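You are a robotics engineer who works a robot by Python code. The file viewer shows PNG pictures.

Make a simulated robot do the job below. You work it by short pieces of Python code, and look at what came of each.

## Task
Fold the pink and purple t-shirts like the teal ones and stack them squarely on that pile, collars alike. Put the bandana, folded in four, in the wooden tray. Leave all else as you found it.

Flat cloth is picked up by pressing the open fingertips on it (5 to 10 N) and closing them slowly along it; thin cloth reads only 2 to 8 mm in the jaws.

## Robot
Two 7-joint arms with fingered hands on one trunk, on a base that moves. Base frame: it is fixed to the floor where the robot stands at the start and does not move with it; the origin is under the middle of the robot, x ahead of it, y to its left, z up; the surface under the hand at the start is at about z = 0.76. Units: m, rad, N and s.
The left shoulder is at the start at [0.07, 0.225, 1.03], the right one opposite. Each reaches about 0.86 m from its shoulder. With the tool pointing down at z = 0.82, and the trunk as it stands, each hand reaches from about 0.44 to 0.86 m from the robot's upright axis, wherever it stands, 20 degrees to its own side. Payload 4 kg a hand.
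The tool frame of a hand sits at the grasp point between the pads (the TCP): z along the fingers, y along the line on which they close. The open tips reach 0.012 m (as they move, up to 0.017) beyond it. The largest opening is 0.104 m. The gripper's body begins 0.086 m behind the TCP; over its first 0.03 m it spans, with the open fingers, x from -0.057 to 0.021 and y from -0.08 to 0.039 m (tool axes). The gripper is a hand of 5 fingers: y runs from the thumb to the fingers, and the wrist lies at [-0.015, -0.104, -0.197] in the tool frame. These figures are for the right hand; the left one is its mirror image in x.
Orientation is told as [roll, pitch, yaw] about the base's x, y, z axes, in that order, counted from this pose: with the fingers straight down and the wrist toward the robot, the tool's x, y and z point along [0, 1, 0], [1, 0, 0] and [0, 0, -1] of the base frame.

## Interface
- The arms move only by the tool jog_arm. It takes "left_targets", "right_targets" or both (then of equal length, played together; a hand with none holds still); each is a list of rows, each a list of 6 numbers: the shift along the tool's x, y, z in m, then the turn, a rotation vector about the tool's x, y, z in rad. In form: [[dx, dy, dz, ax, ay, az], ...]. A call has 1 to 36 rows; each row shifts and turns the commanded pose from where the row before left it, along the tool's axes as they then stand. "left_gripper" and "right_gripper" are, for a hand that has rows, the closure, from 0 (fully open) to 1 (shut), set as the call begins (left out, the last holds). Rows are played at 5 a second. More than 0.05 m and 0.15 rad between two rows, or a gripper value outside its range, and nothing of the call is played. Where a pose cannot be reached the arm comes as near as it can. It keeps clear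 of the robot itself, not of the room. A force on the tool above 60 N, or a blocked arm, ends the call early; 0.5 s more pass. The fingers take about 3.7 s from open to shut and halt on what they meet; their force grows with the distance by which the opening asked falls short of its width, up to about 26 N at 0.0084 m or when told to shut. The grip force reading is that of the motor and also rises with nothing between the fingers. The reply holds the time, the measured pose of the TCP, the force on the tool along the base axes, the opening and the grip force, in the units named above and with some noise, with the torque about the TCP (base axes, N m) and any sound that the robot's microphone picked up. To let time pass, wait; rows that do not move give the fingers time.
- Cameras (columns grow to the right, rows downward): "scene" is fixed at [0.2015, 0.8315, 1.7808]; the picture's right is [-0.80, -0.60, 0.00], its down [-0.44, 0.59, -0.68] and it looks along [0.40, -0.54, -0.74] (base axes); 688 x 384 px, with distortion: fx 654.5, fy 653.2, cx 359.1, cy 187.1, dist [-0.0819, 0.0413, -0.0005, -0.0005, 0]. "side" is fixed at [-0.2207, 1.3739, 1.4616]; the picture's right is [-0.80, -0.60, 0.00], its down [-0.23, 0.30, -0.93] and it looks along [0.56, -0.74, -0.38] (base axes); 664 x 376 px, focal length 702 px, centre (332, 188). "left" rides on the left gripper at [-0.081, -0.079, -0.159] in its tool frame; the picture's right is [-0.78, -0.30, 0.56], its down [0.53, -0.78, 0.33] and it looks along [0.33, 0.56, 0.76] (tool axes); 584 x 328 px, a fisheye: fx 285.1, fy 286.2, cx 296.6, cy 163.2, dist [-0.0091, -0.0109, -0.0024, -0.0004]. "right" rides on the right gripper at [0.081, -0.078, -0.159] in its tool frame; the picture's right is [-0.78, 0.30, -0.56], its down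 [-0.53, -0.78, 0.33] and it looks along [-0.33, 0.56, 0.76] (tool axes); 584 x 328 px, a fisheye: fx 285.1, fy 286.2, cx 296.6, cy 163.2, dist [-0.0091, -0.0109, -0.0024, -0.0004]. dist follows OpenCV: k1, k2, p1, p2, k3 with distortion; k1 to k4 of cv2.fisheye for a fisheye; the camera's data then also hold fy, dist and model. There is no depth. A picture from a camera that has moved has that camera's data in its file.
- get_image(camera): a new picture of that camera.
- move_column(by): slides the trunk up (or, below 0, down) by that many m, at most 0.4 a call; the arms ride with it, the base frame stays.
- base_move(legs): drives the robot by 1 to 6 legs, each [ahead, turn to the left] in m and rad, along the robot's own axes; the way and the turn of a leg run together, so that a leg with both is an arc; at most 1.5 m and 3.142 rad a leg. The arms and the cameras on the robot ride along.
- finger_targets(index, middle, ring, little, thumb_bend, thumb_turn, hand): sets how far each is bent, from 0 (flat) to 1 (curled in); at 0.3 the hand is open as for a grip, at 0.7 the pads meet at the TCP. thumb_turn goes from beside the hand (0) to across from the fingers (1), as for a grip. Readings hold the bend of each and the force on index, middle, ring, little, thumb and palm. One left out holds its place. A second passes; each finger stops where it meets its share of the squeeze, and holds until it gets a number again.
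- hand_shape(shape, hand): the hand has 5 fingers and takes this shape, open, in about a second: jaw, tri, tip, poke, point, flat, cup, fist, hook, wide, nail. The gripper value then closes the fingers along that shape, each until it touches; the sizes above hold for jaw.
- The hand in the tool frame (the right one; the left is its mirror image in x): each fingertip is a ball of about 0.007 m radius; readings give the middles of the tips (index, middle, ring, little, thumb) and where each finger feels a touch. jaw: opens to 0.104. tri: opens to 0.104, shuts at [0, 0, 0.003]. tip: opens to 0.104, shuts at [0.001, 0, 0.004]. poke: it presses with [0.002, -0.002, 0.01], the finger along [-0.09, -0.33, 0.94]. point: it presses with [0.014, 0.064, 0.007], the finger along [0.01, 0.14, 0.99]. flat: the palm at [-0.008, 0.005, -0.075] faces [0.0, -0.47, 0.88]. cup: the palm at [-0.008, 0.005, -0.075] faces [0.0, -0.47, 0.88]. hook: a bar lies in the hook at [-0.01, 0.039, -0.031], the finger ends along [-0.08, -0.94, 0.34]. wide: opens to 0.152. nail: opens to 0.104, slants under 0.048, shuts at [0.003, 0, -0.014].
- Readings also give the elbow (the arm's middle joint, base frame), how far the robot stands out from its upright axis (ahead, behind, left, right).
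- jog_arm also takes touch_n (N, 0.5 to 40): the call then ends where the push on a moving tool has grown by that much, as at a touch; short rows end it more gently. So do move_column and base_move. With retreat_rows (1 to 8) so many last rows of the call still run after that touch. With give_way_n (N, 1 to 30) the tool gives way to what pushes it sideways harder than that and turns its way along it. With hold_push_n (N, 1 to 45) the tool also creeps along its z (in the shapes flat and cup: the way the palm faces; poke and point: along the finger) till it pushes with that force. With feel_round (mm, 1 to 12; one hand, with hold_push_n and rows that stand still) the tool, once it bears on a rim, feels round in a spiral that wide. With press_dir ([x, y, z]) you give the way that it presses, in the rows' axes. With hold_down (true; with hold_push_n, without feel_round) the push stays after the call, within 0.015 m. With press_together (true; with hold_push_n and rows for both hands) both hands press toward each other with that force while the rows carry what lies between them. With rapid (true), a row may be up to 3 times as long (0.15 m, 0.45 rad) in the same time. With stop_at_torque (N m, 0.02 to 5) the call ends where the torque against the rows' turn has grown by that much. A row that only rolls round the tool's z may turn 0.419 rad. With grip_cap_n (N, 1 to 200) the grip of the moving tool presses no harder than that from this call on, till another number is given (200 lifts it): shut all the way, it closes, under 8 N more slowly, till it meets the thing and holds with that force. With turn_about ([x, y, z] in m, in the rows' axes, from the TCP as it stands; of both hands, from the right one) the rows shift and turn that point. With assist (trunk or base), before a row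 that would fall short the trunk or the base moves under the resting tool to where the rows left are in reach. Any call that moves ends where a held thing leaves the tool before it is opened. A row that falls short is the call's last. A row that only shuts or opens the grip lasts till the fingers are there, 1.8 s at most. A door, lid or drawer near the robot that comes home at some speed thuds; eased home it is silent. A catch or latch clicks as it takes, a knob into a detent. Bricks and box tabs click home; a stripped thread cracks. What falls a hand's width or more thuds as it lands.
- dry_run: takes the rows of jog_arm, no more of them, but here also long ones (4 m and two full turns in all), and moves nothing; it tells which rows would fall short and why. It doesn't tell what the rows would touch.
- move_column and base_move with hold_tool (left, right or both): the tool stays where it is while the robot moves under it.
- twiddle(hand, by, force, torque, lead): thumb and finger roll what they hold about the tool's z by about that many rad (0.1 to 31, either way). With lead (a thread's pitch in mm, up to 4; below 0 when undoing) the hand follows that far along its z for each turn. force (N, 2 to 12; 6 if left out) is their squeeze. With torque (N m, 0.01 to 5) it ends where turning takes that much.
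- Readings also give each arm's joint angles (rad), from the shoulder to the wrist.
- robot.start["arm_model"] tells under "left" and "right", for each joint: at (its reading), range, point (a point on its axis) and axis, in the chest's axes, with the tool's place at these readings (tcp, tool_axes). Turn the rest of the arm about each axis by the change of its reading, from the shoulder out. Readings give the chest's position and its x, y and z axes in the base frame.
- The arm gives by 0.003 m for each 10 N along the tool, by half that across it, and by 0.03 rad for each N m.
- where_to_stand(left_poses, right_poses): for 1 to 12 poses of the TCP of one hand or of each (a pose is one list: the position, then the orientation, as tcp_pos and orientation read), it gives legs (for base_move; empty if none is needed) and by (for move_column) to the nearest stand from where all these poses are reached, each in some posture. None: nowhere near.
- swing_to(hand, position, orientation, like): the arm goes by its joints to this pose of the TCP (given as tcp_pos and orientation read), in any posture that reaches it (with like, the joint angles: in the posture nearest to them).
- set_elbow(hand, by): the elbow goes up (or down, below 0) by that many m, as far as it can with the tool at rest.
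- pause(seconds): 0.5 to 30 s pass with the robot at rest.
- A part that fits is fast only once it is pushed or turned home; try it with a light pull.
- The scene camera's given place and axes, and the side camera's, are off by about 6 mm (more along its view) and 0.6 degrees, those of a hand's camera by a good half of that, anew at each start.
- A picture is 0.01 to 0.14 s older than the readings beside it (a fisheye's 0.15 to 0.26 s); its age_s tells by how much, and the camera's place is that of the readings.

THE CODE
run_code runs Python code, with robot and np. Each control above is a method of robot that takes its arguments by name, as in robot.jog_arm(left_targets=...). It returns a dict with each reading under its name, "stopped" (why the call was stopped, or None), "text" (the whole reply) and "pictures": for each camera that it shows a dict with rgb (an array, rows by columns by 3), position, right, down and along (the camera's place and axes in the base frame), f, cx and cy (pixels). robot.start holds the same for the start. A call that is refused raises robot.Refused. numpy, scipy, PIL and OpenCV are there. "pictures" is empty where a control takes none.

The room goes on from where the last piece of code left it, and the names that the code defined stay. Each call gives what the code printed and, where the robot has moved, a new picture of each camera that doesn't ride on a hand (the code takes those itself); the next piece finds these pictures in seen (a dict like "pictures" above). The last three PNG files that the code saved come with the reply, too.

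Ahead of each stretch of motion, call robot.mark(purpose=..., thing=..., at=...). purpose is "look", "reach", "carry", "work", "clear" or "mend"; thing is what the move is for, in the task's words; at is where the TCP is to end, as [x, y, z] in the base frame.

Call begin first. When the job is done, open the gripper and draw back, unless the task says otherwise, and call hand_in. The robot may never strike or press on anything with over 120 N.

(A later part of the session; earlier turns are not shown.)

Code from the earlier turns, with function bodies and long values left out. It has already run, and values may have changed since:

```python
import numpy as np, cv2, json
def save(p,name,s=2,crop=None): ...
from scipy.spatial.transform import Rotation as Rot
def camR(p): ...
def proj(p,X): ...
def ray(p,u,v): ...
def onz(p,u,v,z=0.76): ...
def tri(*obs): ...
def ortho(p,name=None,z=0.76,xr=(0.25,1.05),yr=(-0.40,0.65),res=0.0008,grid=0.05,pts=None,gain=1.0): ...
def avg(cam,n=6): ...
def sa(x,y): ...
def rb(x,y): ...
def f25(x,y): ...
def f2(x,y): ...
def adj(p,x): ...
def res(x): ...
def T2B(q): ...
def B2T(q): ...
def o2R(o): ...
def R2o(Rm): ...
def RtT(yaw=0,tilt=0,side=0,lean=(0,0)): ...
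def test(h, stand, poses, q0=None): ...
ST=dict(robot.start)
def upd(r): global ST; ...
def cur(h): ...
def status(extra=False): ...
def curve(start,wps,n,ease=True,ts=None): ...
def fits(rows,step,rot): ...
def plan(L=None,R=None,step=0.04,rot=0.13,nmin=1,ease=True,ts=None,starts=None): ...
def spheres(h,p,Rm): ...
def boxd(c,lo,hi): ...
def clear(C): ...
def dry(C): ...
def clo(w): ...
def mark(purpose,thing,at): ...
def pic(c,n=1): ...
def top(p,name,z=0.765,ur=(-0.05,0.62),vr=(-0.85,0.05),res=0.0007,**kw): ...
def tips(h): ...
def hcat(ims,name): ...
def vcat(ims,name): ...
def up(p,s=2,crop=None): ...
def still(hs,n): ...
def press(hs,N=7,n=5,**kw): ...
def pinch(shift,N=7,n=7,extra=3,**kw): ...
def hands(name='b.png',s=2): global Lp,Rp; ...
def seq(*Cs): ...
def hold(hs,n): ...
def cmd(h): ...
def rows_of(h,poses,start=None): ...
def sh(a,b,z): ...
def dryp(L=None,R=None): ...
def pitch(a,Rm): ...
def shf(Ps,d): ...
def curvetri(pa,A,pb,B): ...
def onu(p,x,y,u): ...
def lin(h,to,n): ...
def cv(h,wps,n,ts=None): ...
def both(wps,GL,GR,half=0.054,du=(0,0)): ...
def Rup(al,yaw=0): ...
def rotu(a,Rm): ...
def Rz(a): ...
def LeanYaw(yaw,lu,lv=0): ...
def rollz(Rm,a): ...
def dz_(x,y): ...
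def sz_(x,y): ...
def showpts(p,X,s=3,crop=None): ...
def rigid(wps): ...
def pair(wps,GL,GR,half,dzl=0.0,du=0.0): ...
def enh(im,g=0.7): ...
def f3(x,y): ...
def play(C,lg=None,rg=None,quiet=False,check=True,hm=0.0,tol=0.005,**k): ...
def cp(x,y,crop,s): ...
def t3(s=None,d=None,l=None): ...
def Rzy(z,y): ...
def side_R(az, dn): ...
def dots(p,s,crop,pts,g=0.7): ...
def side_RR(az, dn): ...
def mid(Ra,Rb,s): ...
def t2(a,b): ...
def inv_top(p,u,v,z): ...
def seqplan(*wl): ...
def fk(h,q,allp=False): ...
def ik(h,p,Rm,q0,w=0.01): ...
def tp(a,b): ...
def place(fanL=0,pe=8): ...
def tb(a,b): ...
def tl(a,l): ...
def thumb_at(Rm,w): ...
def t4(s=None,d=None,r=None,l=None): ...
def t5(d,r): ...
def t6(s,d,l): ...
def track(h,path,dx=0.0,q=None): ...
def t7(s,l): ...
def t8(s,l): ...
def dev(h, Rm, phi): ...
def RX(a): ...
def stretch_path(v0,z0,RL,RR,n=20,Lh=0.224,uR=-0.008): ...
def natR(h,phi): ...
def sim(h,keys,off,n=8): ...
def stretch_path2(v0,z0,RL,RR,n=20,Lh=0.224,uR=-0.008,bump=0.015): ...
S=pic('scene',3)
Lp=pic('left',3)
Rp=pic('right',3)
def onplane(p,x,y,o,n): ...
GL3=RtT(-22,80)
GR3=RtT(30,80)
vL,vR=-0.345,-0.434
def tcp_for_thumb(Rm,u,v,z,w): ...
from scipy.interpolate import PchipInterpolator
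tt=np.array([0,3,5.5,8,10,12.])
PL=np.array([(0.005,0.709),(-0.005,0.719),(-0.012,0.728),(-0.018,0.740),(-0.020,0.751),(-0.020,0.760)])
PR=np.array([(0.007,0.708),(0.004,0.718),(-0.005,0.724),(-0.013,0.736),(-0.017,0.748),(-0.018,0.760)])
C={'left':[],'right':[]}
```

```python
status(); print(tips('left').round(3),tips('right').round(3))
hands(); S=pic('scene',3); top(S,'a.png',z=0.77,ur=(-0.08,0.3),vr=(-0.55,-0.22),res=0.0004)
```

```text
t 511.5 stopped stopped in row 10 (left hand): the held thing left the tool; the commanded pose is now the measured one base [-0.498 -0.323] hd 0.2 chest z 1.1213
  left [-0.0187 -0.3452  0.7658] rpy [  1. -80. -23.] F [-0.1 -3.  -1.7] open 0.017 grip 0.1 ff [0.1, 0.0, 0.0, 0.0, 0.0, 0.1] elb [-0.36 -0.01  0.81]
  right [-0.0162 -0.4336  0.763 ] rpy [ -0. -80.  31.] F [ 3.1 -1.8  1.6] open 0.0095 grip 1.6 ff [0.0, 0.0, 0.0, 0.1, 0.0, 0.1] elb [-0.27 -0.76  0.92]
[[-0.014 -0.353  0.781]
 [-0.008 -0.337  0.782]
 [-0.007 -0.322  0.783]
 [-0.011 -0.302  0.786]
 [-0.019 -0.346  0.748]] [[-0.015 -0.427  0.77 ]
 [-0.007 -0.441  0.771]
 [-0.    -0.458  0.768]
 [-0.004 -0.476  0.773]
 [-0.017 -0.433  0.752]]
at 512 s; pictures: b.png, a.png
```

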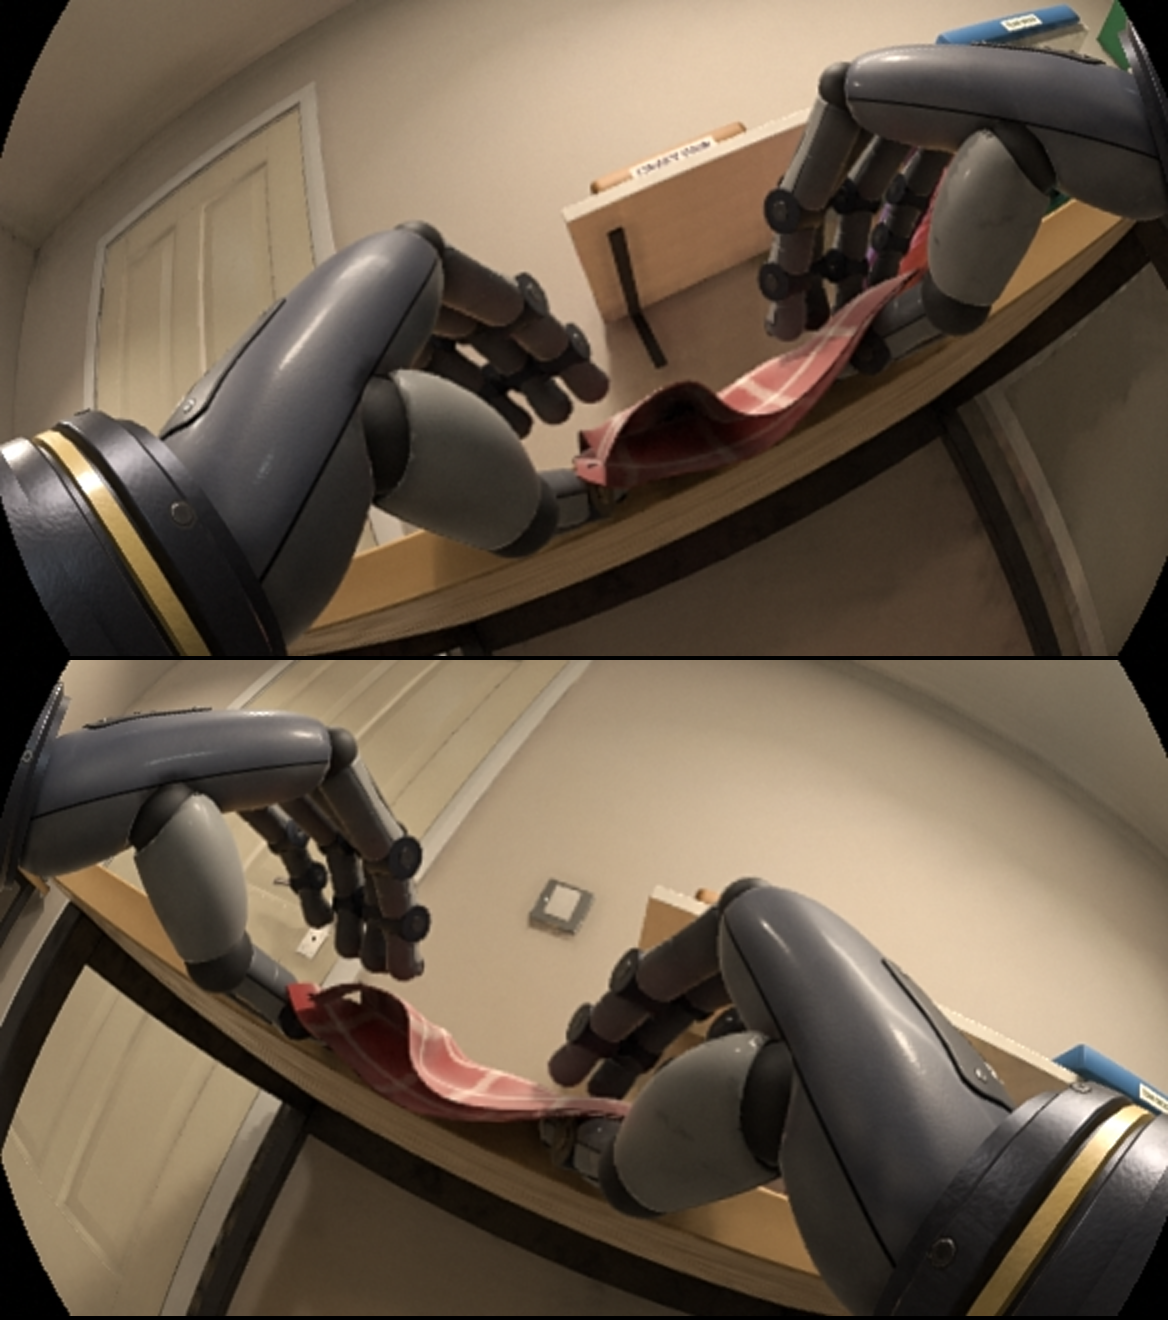

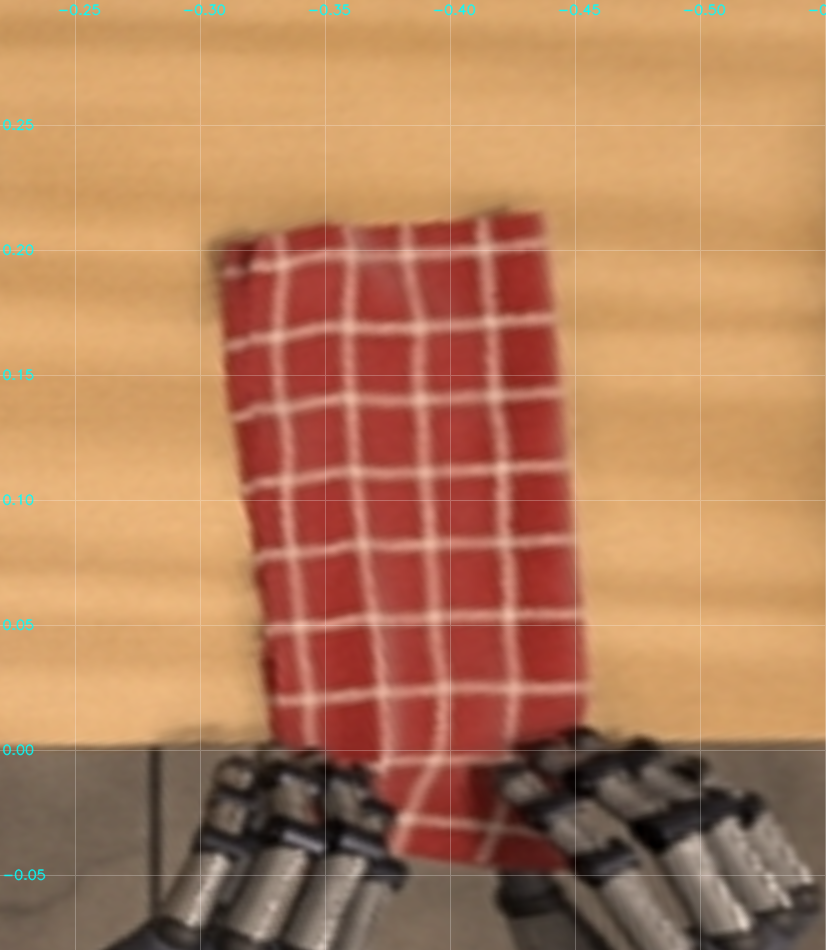

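```python
(pl,Rl0),(pr,Rr0)=cur('left'),cur('right')
C=plan(L=[((-0.025,-0.348,0.773),GL3)],R=[((-0.024,-0.435,0.773),GR3)],nmin=3,ease=False)
C={h:C[h]+[C[h][-1]]*4 for h in C}
mark('reach','bandana',C['left'][-1][0])
play(C,lg=1.0,rg=1.0)
hands(); S=pic('scene',3); top(S,'a.png',z=0.77,ur=(-0.08,0.3),vr=(-0.55,-0.22),res=0.0004)
```

```text
t 513.8 stopped None base [-0.498 -0.323] hd 0.2 chest z 1.1213
  left [-0.0245 -0.3481  0.7731] rpy [  1. -80. -22.] F [-1.1 -5.   0. ] open 0.0 grip 26.1 ff [0.0, 0.0, 0.0, 0.1, 0.0, 0.0] elb [-0.37 -0.    0.81]
  right [-0.0237 -0.4342  0.7731] rpy [ -1. -80.  30.] F [ 3.4 -0.8  2.9] open 0.0 grip 25.6 ff [0.0, 0.1, 0.1, 0.1, 0.0, 0.0] elb [-0.28 -0.76  0.92]
at 515 s; pictures: scene, side, b.png, a.png
```

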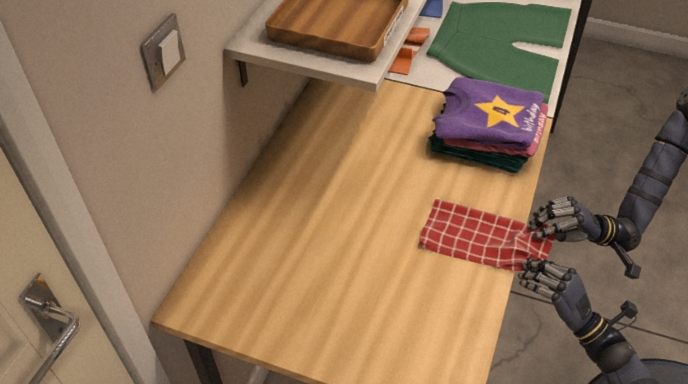

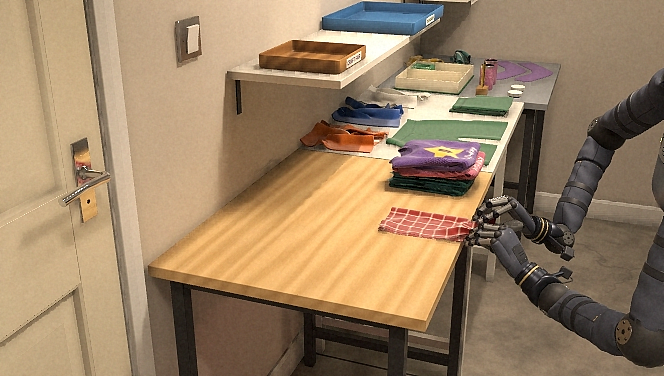

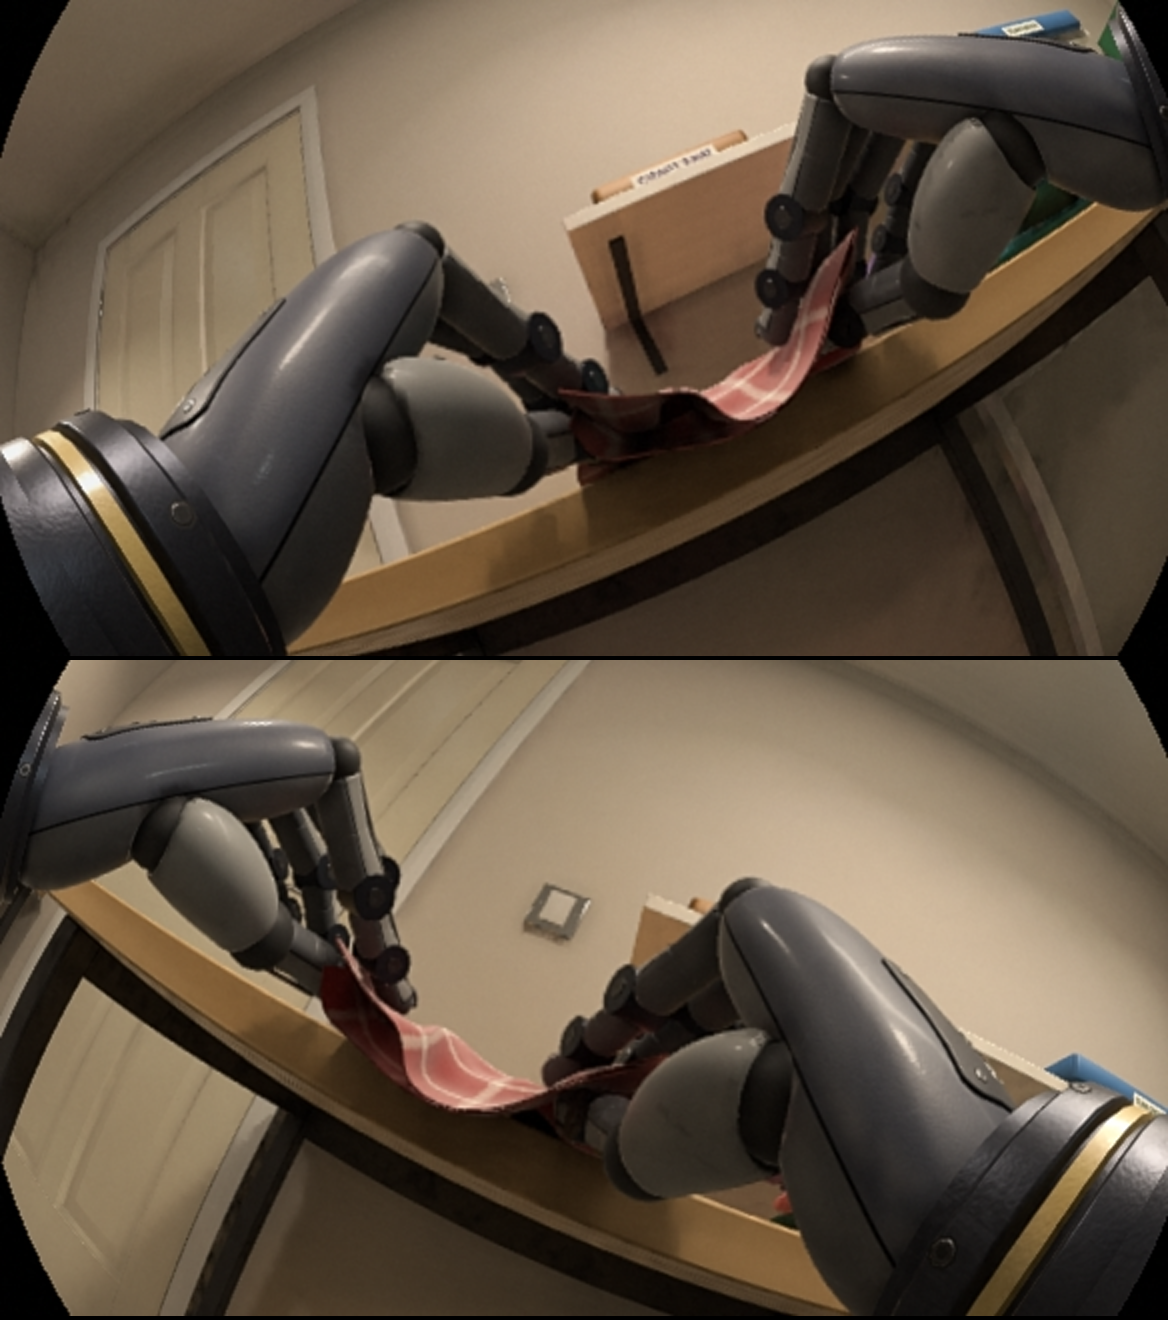

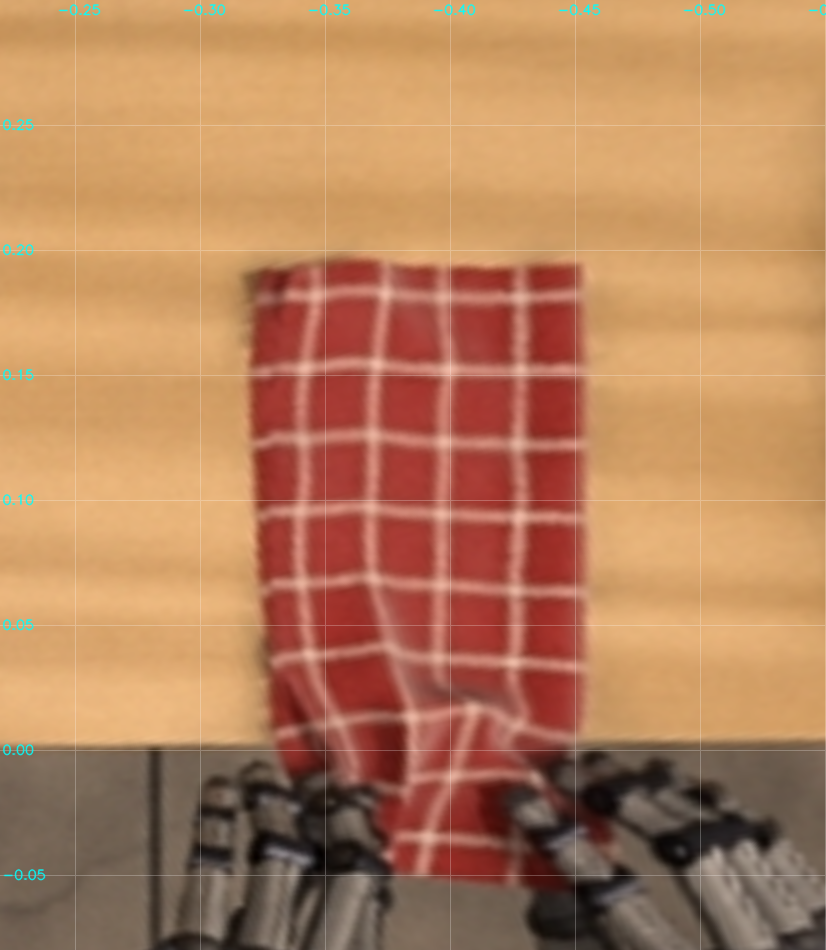

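```python
print([ (k,ST[k]) for k in ST if 'stands' in k or 'column' in k or 'trunk' in k])
print([k for k in robot.start])
GLn,GRn=cur('left')[1],cur('right')[1]
def RY(a): return Rot.from_euler('y',a,degrees=True).as_matrix()
def pair(wps,half=0.047,off=(0,0,0),fan=(0,0)):
    Lw=[];Rw=[]
    for u,v,z,a in wps:
        p=np.array([u,v,z])+off
        Lw.append((p+[0,half,0],Rot.from_euler('z',fan[0],degrees=True).as_matrix()@RY(80-a)@GLn)); Rw.append((p-[0,half,0],Rot.from_euler('z',fan[1],degrees=True).as_matrix()@RY(80-a)@GRn))
    return dict(L=Lw,R=Rw)
TL={h:(tips(h)-cur(h)[0])@cur(h)[1] for h in ('left','right')}
for a in (35,45):
    print(a,[np.round(TL[h]@(RY(80-a)@G).T,3).tolist() for h,G in (('left',GLn),('right',GRn))])
W=[(0.06,-0.39,1.0,55),(0.15,-0.5,1.36,45),(0.36,-0.54,1.36,40),(0.52,-0.54,1.19,35),(0.40,-0.54,1.128,42)]
for fwd,dz in ((0.21,0.21),(0.21,0.28),(0.18,0.21)):
    P=pair(W[1:],off=np.array([-fwd,0,-dz])); P0=pair(W[:1])
    print('--',fwd,dz)
    for h,k in (('left','L'),('right','R')):
        path,Q,e=sim(h,P0[k]+P[k],np.zeros(3),n=7); print(h,np.round(Q[6::7],2).tolist(),round(e,4),dry({h:path})[:160].split('\n')[0])
```

```text
[('trunk travel left (down, up)', [-0.616, 0.324]), ('stands out', [0.5, 0.27, 0.4, 0.52])]
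['stopped', 'text', 'clock', 'left_tcp_pos', 'left_orientation', 'left_wrist_force', 'left_ft_torque', 'left_opening', 'left_grasp_force', 'left_shape', 'left_bend', 'left_finger forces', 'left_fingertips', 'left_joint angles', 'left_elbow', 'right_tcp_pos', 'right_orientation', 'right_wrist_force', 'right_ft_torque', 'right_opening', 'right_grasp_force', 'right_shape', 'right_bend', 'right_finger forces', 'right_fingertips', 'right_joint angles', 'right_elbow', 'trunk travel left (down, up)', 'robot x, y, heading', 'stands out', 'chest position', 'chest axes', 'pictures', 'arm_model']
35 [[[0.005, -0.011, 0.001], [0.006, 0.005, -0.004], [0.006, 0.025, -0.009], [0.006, 0.044, -0.002], [-0.0, -0.001, -0.005]], [[0.004, 0.008, 0.002], [0.008, -0.008, -0.005], [0.01, -0.023, -0.01], [0.01, -0.043, -0.005], [-0.001, -0.002, -0.004]]]
45 [[[0.004, -0.011, 0.002], [0.007, 0.005, -0.003], [0.008, 0.025, -0.008], [0.007, 0.044, -0.0], [0.001, -0.001, -0.005]], [[0.003, 0.008, 0.002], [0.009, -0.008, -0.004], [0.011, -0.023, -0.008], [0.011, -0.043, -0.004], [-0.0, -0.002, -0.004]]]
-- 0.21 0.21
left [[0.62, 0.38, -0.93, 2.16, -0.43, -1.0, 1.13], [1.0, -0.25, -0.95, 2.21, -0.29, -1.84, 0.86], [1.16, -0.25, -0.72, 1.48, -0.06, -1.26, 0.84], [1.28, -0.37, -0.69, 0.45, -0.05, -0.47, 0.91], [0.75, -0.19, -0.8, 1.27, -0.44, -0.73, 1.05]] 0.0001 every row is in reach
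right [[1.26, 1.09, -1.61, 2.24, -0.61, -0.76, 2.1], [1.57, 1.73, -1.21, 2.51, 0.97, -0.45, 1.16], [1.58, 1.21, -1.31, 1.78, 1.37, -0.43, 0.58], [1.23, 0.69, -1.06, 0.95, 1.94, -0.42, -0.41], [0.89, 1.03, -1.06, 1.55, 1.87, -0.02, -0.32]] 0.0068 right hand would fall short: row 12, 13, 14 (row 12: joint 4 at its end (1 is at the shoulder); short by 0.011 m and 0.0 rad; another posture of the arm reaches
-- 0.21 0.28
left [[0.62, 0.38, -0.93, 2.16, -0.43, -1.0, 1.13], [0.79, -0.16, -1.08, 2.25, -0.43, -1.7, 0.9], [1.01, -0.2, -0.8, 1.52, -0.14, -1.17, 0.91], [1.29, -0.4, -1.01, 0.22, -0.11, -0.27, 1.3], [0.81, -0.1, -1.08, 1.14, -0.57, -0.69, 1.48]] 0.002 left hand would fall short: row 28 (row 28: the arm would meet the robot's body; short by 0.004 m and 0.0 rad; another posture of the arm reaches the last pose;
right [[1.26, 1.09, -1.61, 2.24, -0.61, -0.76, 2.1], [1.25, 1.77, -1.26, 2.51, 0.13, -0.26, 1.78], [1.5, 1.25, -1.42, 1.81, 1.15, -0.26, 0.75], [1.08, 0.61, -0.92, 0.86, 2.05, -0.41, -0.68], [0.54, 0.83, -0.65, 1.43, 2.1, -0.17, -0.85]] 0.0142 right hand would fall short: row 12, 13, 14 (row 12: joint 4 at its end (1 is at the shoulder); short by 0.007 m and 0.0 rad; another posture of the arm reaches
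-- 0.18 0.21
left [[0.62, 0.38, -0.93, 2.16, -0.43, -1.0, 1.13], [1.02, -0.2, -0.92, 2.15, -0.23, -1.76, 0.88], [1.21, -0.24, -0.72, 1.35, -0.02, -1.17, 0.85], [1.44, -0.4, -1.2, 0.17, 0.39, -0.29, 1.06], [1.14, -0.04, -1.35, 1.13, -0.26, -0.78, 1.62]] 0.0173 left hand would fall short: row 28 (row 28: the arm is stretched; short by 0.028 m and 0.017 rad; another posture of the arm reaches the last pose; with assist 
right [[1.26, 1.09, -1.61, 2.24, -0.61, -0.76, 2.1], [1.73, 1.64, -1.4, 2.46, 0.87, -0.48, 1.22], [1.73, 1.14, -1.5, 1.66, 1.48, -0.36, 0.5], [1.29, 0.55, -1.04, 0.69, 2.09, -0.49, -0.63], [0.89, 0.93, -0.99, 1.42, 2.07, -0.1, -0.58]] 0.0001 every row is in reach
at 518 s; pictures: scene, side
```

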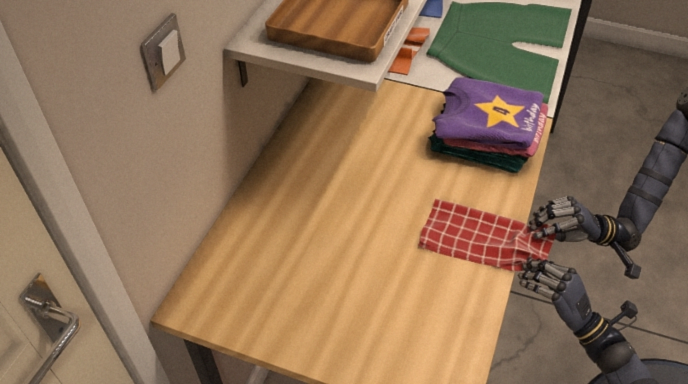

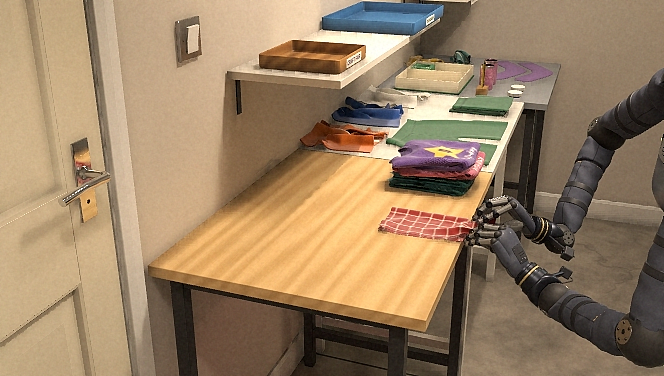

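```python
def emu(W,fwd,lat,th,dz):
    B=np.array([-0.498,-0.323,0]); Bn=B+[fwd,lat,0]; Z=Rot.from_euler('z',-th,degrees=True).as_matrix()
    return [(B+Z@(p-Bn)-[0,0,dz],Z@Rm) for p,Rm in W]
W=[(0.08,-0.39,1.03,55),(0.36,-0.54,1.36,42),(0.52,-0.54,1.19,38),(0.40,-0.54,1.128,42)]
for L,th,dz in ((0.22,-10,0.21),(0.22,-16,0.21),(0.22,-16,0.27),(0.21,-14,0.24)):
    t=np.radians(th); fwd,lat=L*np.sin(t)/t,L*(1-np.cos(t))/t
    P=pair(W[1:]); P0=pair(W[:1]); print('--',L,th,dz,round(fwd,3),round(lat,3))
    for h,k in (('left','L'),('right','R')):
        path,Q,e=sim(h,P0[k]+emu(P[k],fwd,lat,th,dz),np.zeros(3),n=9); print(h,np.round(Q[8::9],2).tolist(),round(e,4),dry({h:path})[:160].split('\n')[0])
```

```text
-- 0.22 -10 0.21 0.219 -0.019
left [[0.72, 0.36, -0.9, 2.12, -0.32, -1.02, 1.09], [1.16, 0.07, -0.76, 1.75, -0.0, -1.4, 0.95], [1.08, 0.04, -0.79, 1.06, -0.05, -0.72, 1.02], [0.73, 0.13, -0.84, 1.56, -0.38, -0.9, 1.16]] 0.0 every row is in reach
right [[1.36, 1.07, -1.6, 2.2, -0.48, -0.72, 2.06], [2.14, 0.87, -2.11, 1.7, 0.36, -0.08, 1.88], [1.55, 0.4, -1.84, 0.77, 0.26, 0.28, 1.78], [1.1, 0.78, -1.31, 1.45, 0.11, -0.02, 1.46]] 0.0 every row is in reach
-- 0.22 -16 0.21 0.217 -0.031
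left [[0.72, 0.36, -0.9, 2.12, -0.32, -1.02, 1.09], [1.12, 0.22, -0.7, 1.88, 0.02, -1.47, 0.95], [1.01, 0.22, -0.73, 1.24, -0.03, -0.79, 1.01], [0.66, 0.27, -0.76, 1.69, -0.36, -0.94, 1.16]] 0.0 every row is in reach
right [[1.36, 1.07, -1.6, 2.2, -0.48, -0.72, 2.06], [2.05, 0.69, -2.01, 1.6, 0.3, -0.07, 1.95], [1.52, 0.13, -1.87, 0.47, 0.21, 0.41, 1.88], [1.18, 0.59, -1.4, 1.34, 0.08, 0.0, 1.5]] 0.0001 every row is in reach
-- 0.22 -16 0.27 0.217 -0.031
left [[0.72, 0.36, -0.9, 2.12, -0.32, -1.02, 1.09], [0.98, 0.26, -0.74, 1.91, -0.07, -1.38, 1.0], [0.93, 0.21, -0.76, 1.17, -0.14, -0.69, 1.11], [0.57, 0.25, -0.77, 1.59, -0.5, -0.82, 1.27]] 0.0 every row is in reach
right [[1.36, 1.07, -1.6, 2.2, -0.48, -0.72, 2.06], [1.83, 0.74, -1.87, 1.64, 0.08, -0.12, 2.0], [1.36, 0.01, -1.6, 0.2, -0.01, 0.53, 1.81], [1.01, 0.53, -1.26, 1.23, -0.08, 0.09, 1.5]] 0.0005 every row is in reach
-- 0.21 -14 0.24 0.208 -0.026
left [[0.72, 0.36, -0.9, 2.12, -0.32, -1.02, 1.09], [1.07, 0.19, -0.74, 1.82, -0.02, -1.38, 0.97], [1.02, 0.14, -0.76, 1.09, -0.08, -0.69, 1.06], [0.65, 0.21, -0.78, 1.57, -0.43, -0.84, 1.21]] 0.0 every row is in reach
right [[1.36, 1.07, -1.6, 2.2, -0.48, -0.72, 2.06], [1.95, 0.76, -1.96, 1.61, 0.19, -0.08, 1.98], [1.44, 0.12, -1.74, 0.34, 0.1, 0.47, 1.85], [1.09, 0.6, -1.31, 1.28, 0.02, 0.06, 1.49]] 0.0001 every row is in reach
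at 518 s; pictures: scene, side
```

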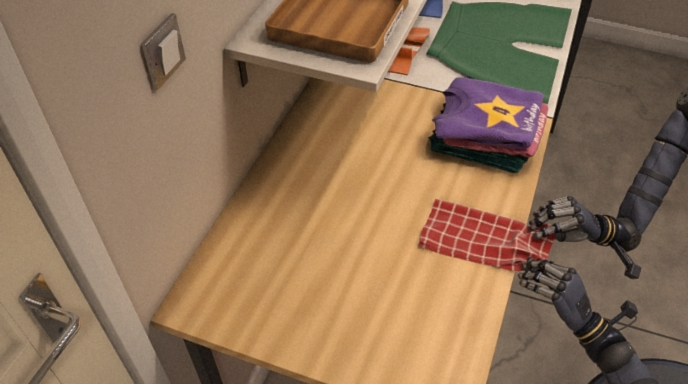

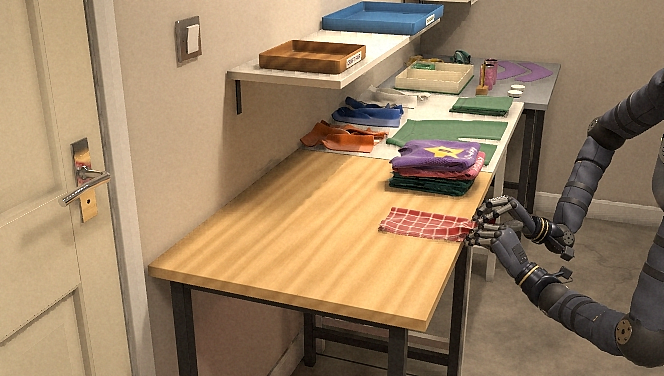

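```python
P=pair([(-0.012,-0.391,0.83,74),(0.04,-0.391,0.93,63),(0.08,-0.391,1.03,54),(0.09,-0.391,1.15,47)])
C=plan(**P,nmin=20); print(len(C['left']),clear(C),dryp(C['left'],C['right']))
mark('carry','bandana',C['left'][-1][0])
play(C)
hands(); S=pic('scene',3); D=pic('side',3); vcat([up(D,5,(330,40,570,220)),up(S,5,(380,60,620,260))],'a.png')
```

```text
20 {'left': {'shelf': np.float64(0.201), 'wall': np.float64(0.469), 'table': np.float64(0.053)}, 'right': {'shelf': np.float64(0.187), 'wall': np.float64(0.465), 'table': np.float64(0.051)}, 'hands': np.float64(0.035)} every row is in reach
t 522.3 stopped None base [-0.498 -0.323] hd 0.2 chest z 1.1204
  left [ 0.0883 -0.3444  1.1504] rpy [-17. -48.  -6.] F [-0.2 -3.4 -1.4] open 0.0 grip 26.4 ff [0.0, 0.0, 0.0, 0.1, 0.0, 0.0] elb [-0.14 -0.04  0.97]
  right [ 0.0882 -0.437   1.1504] rpy [ 24. -48.   8.] F [0.6 1.9 2.3] open 0.0 grip 26.1 ff [0.0, 0.1, 0.0, 0.0, 0.0, 0.0] elb [-0.25 -0.83  1.17]
at 523 s; pictures: scene, side, b.png, a.png
```

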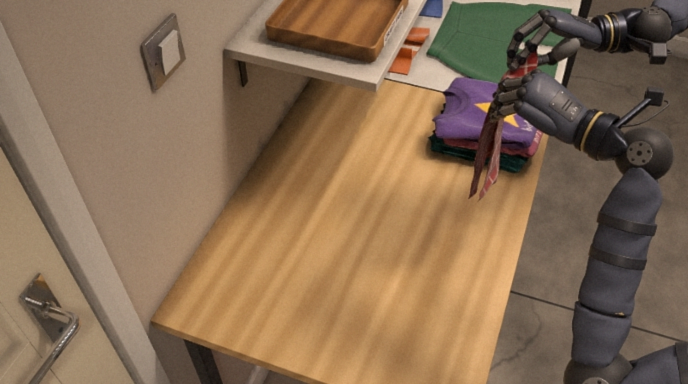

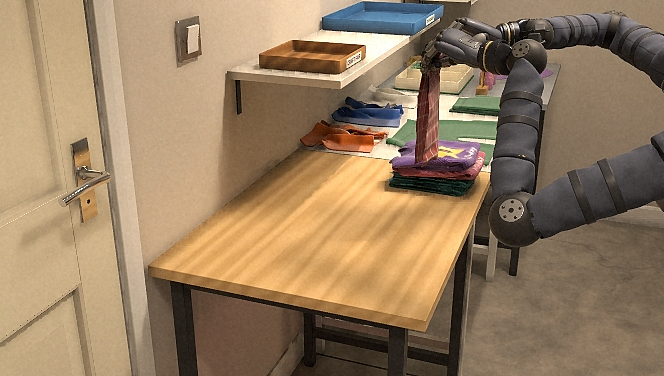

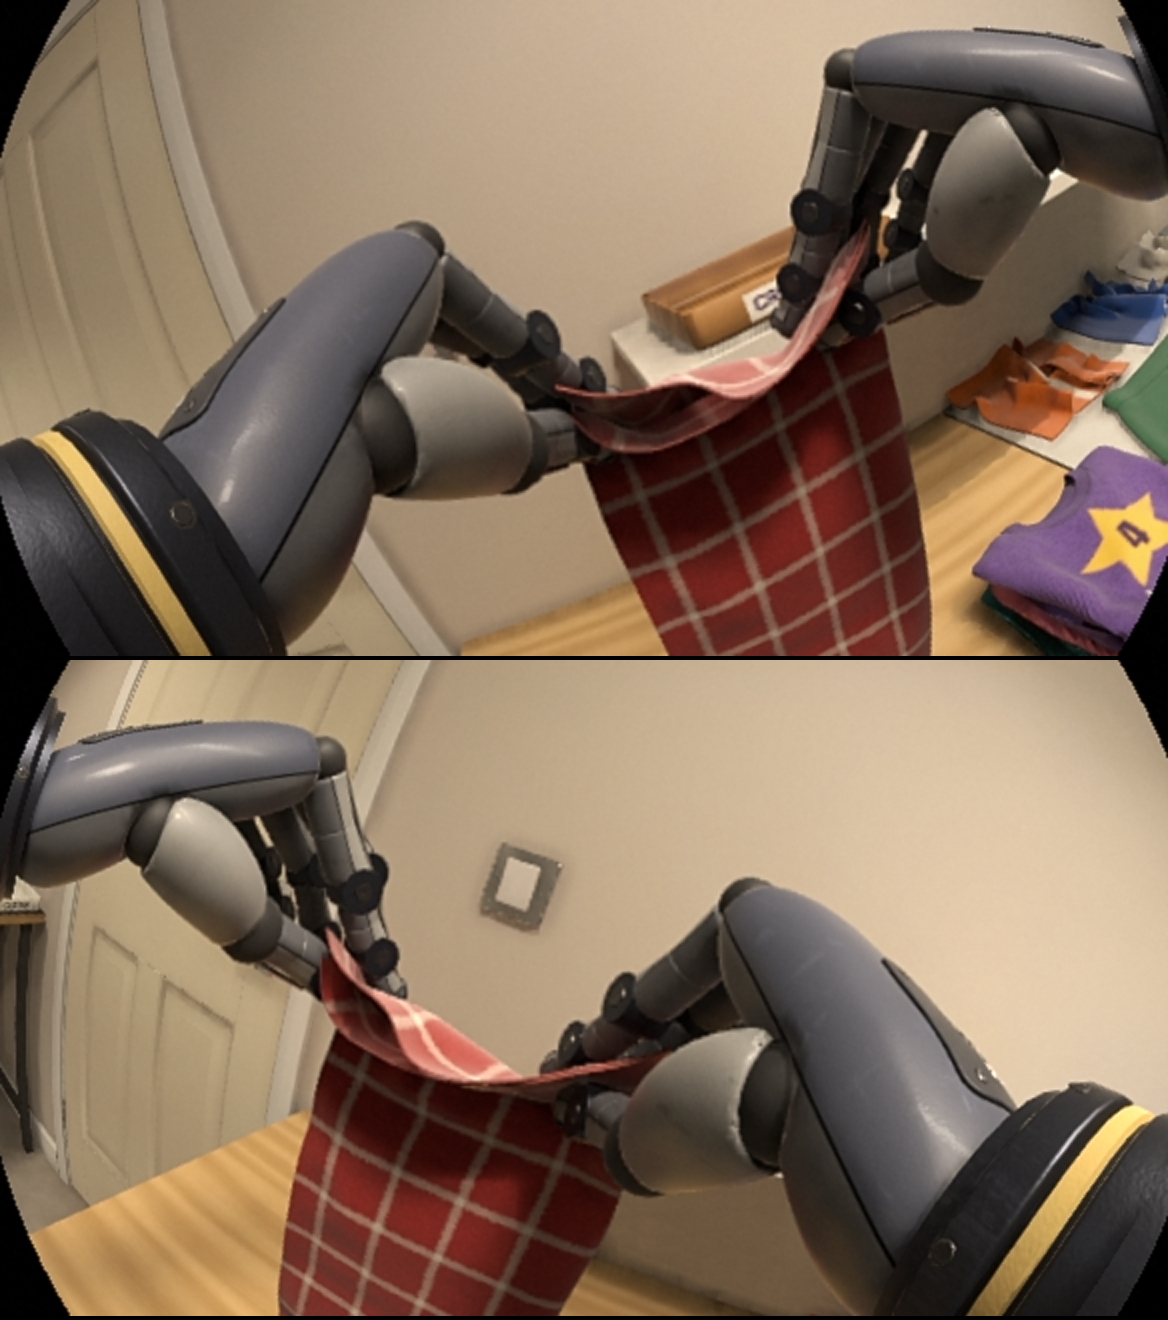

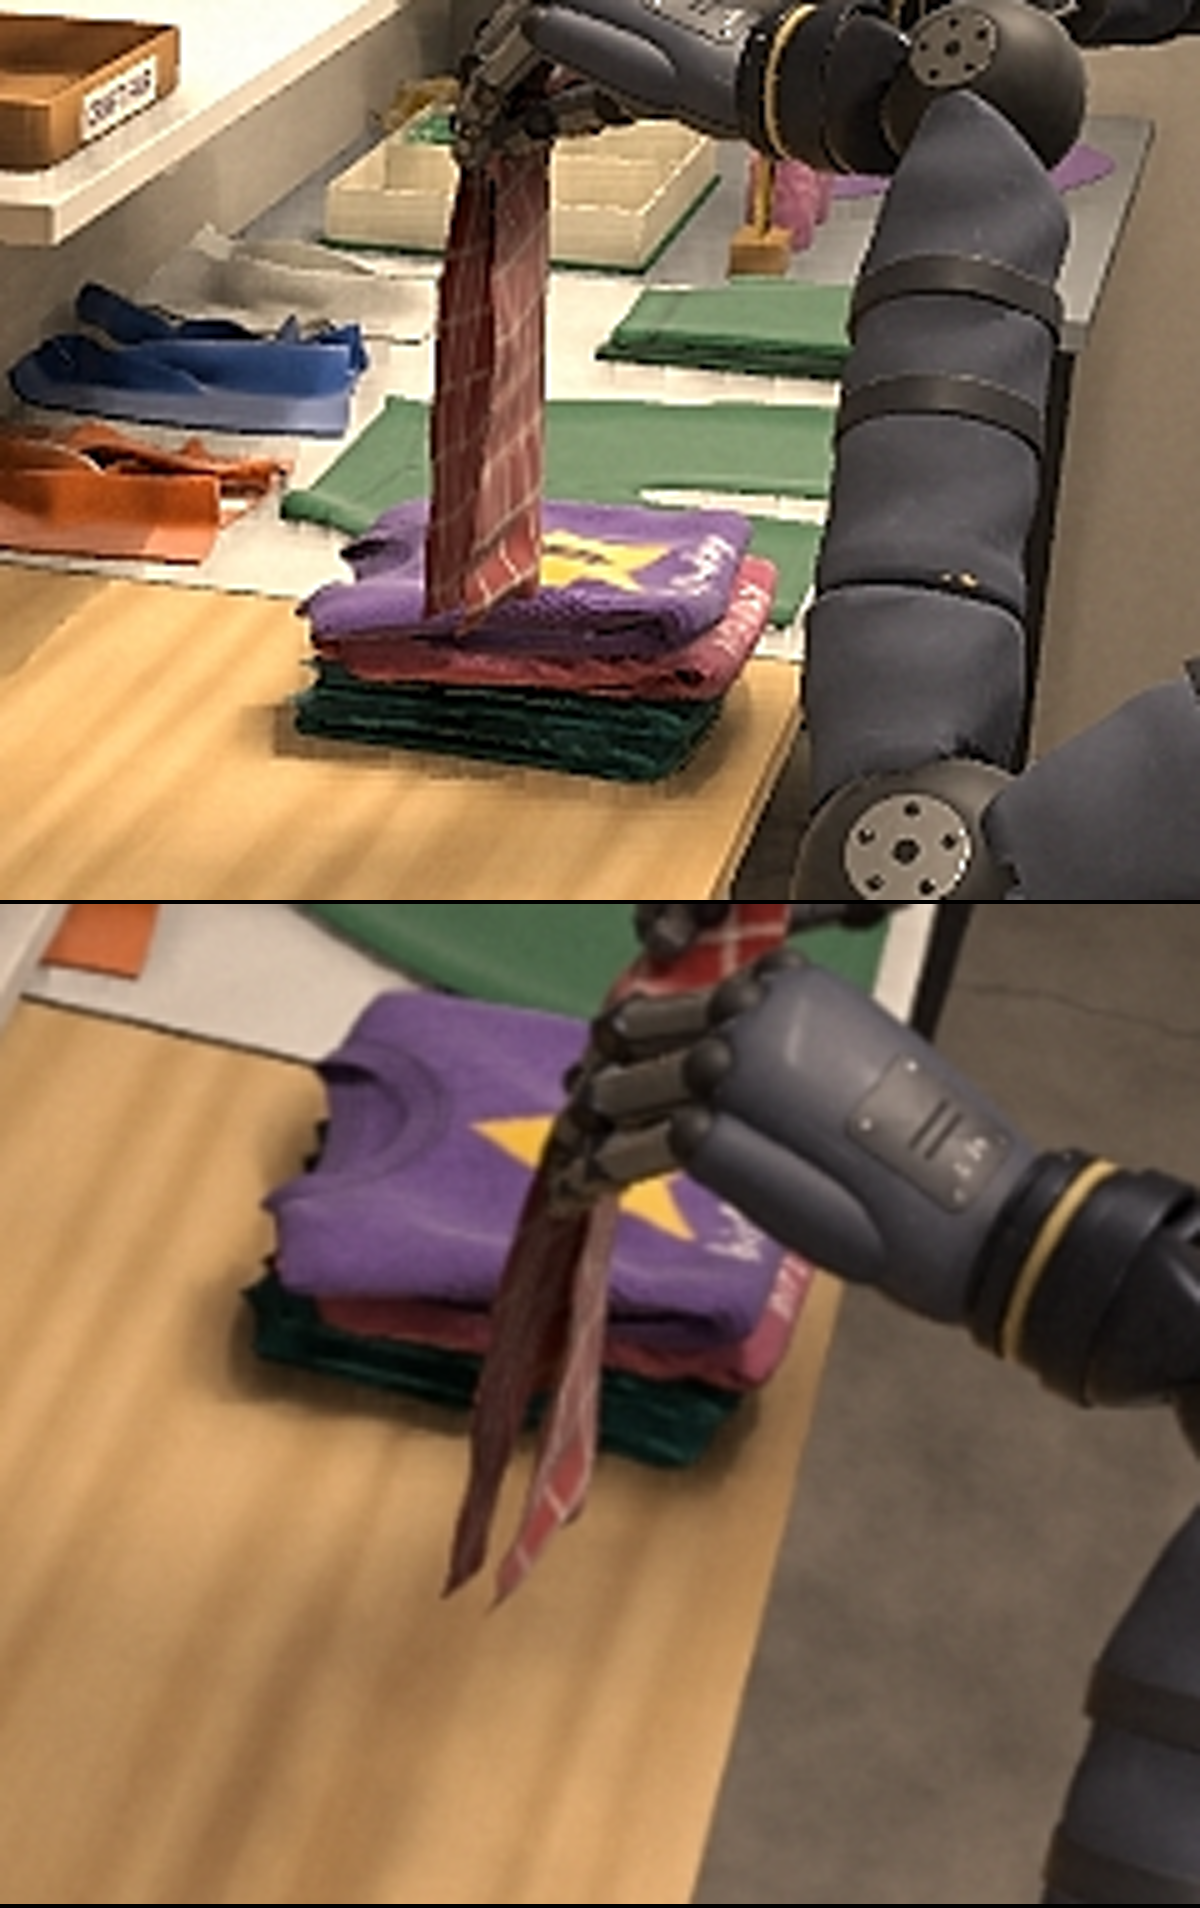

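```python
print(tri((S,*cp(442,1598-903,(380,60),5)),(D,*cp(425,616,(330,40),5))))
print(tri((S,*cp(493,1608-903,(380,60),5)),(D,*cp(457,632,(330,40),5))))
d=ray(D,*cp(537,592,(330,40),5)); print(D['position']+d*(0.09-D['position'][0])/d[0], D['position']+d*(-0.46-D['position'][1])/d[1])
pts=[(u,v,z) for u in (0.32,0.54) for v in (-0.433,-0.636) for z in (1.125,1.089)]
vcat([dots(D,9,(245,25,380,90),pts),dots(S,7,(245,0,420,80),pts),dots(Lp,7,(290,95,460,195),pts)],'a.png')
```

```text
(array([ 0.1126, -0.3234,  0.9387]), [0.0002, 0.0002])
(array([ 0.0977, -0.331 ,  0.931 ]), [0.002, 0.002])
[ 0.09       -0.44638065  0.91144191] [ 0.09286632 -0.46        0.90651907]
at 523 s; pictures: a.png
```

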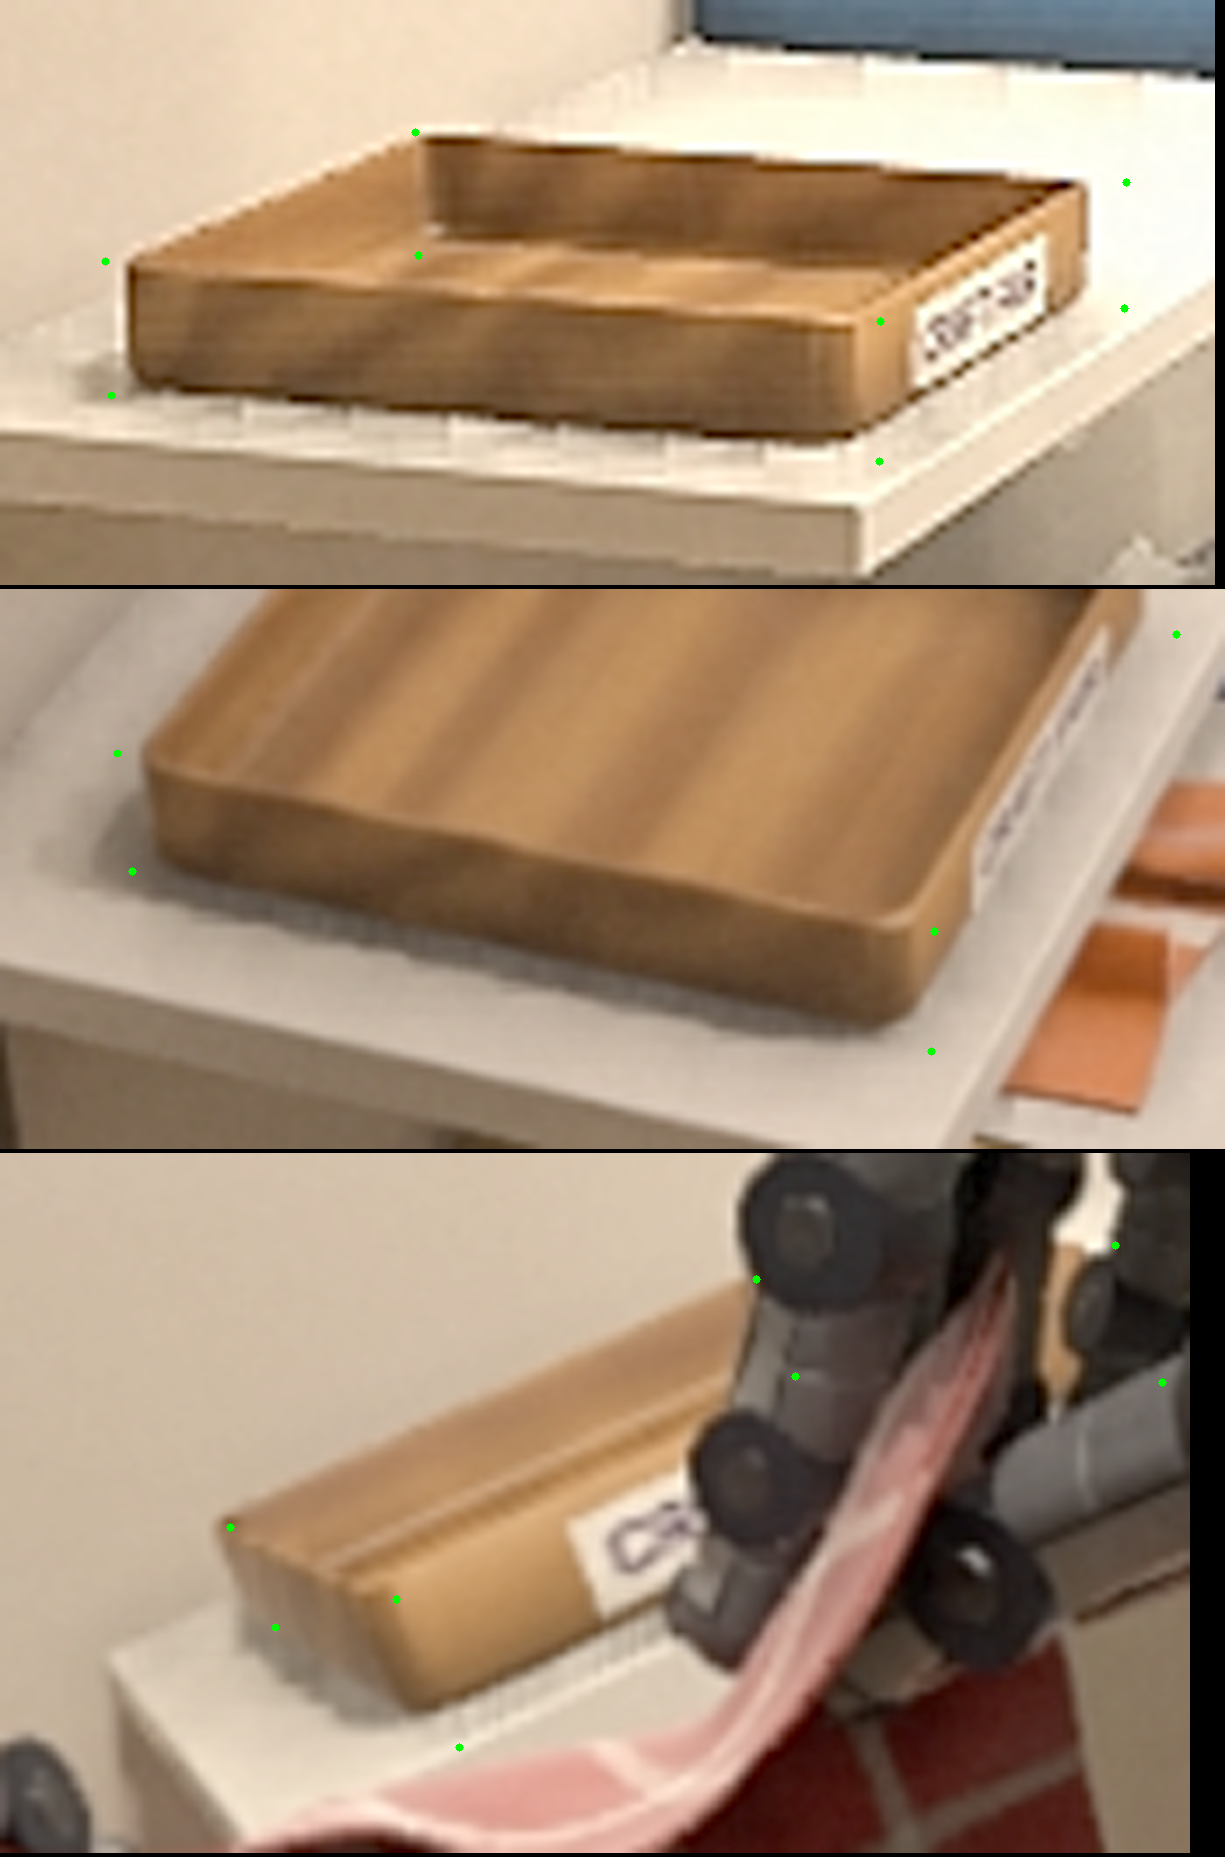

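```python
Lp=pic('left',3); Rp=pic('right',3)
vcat([enh(up(Lp,5,(265,105,485,328))),enh(up(Rp,5,(125,125,345,328)))],'a.png')
vcat([enh(up(D,10,(395,50,465,175))),],'c.png')
```

```text
at 523 s; pictures: c.png
```

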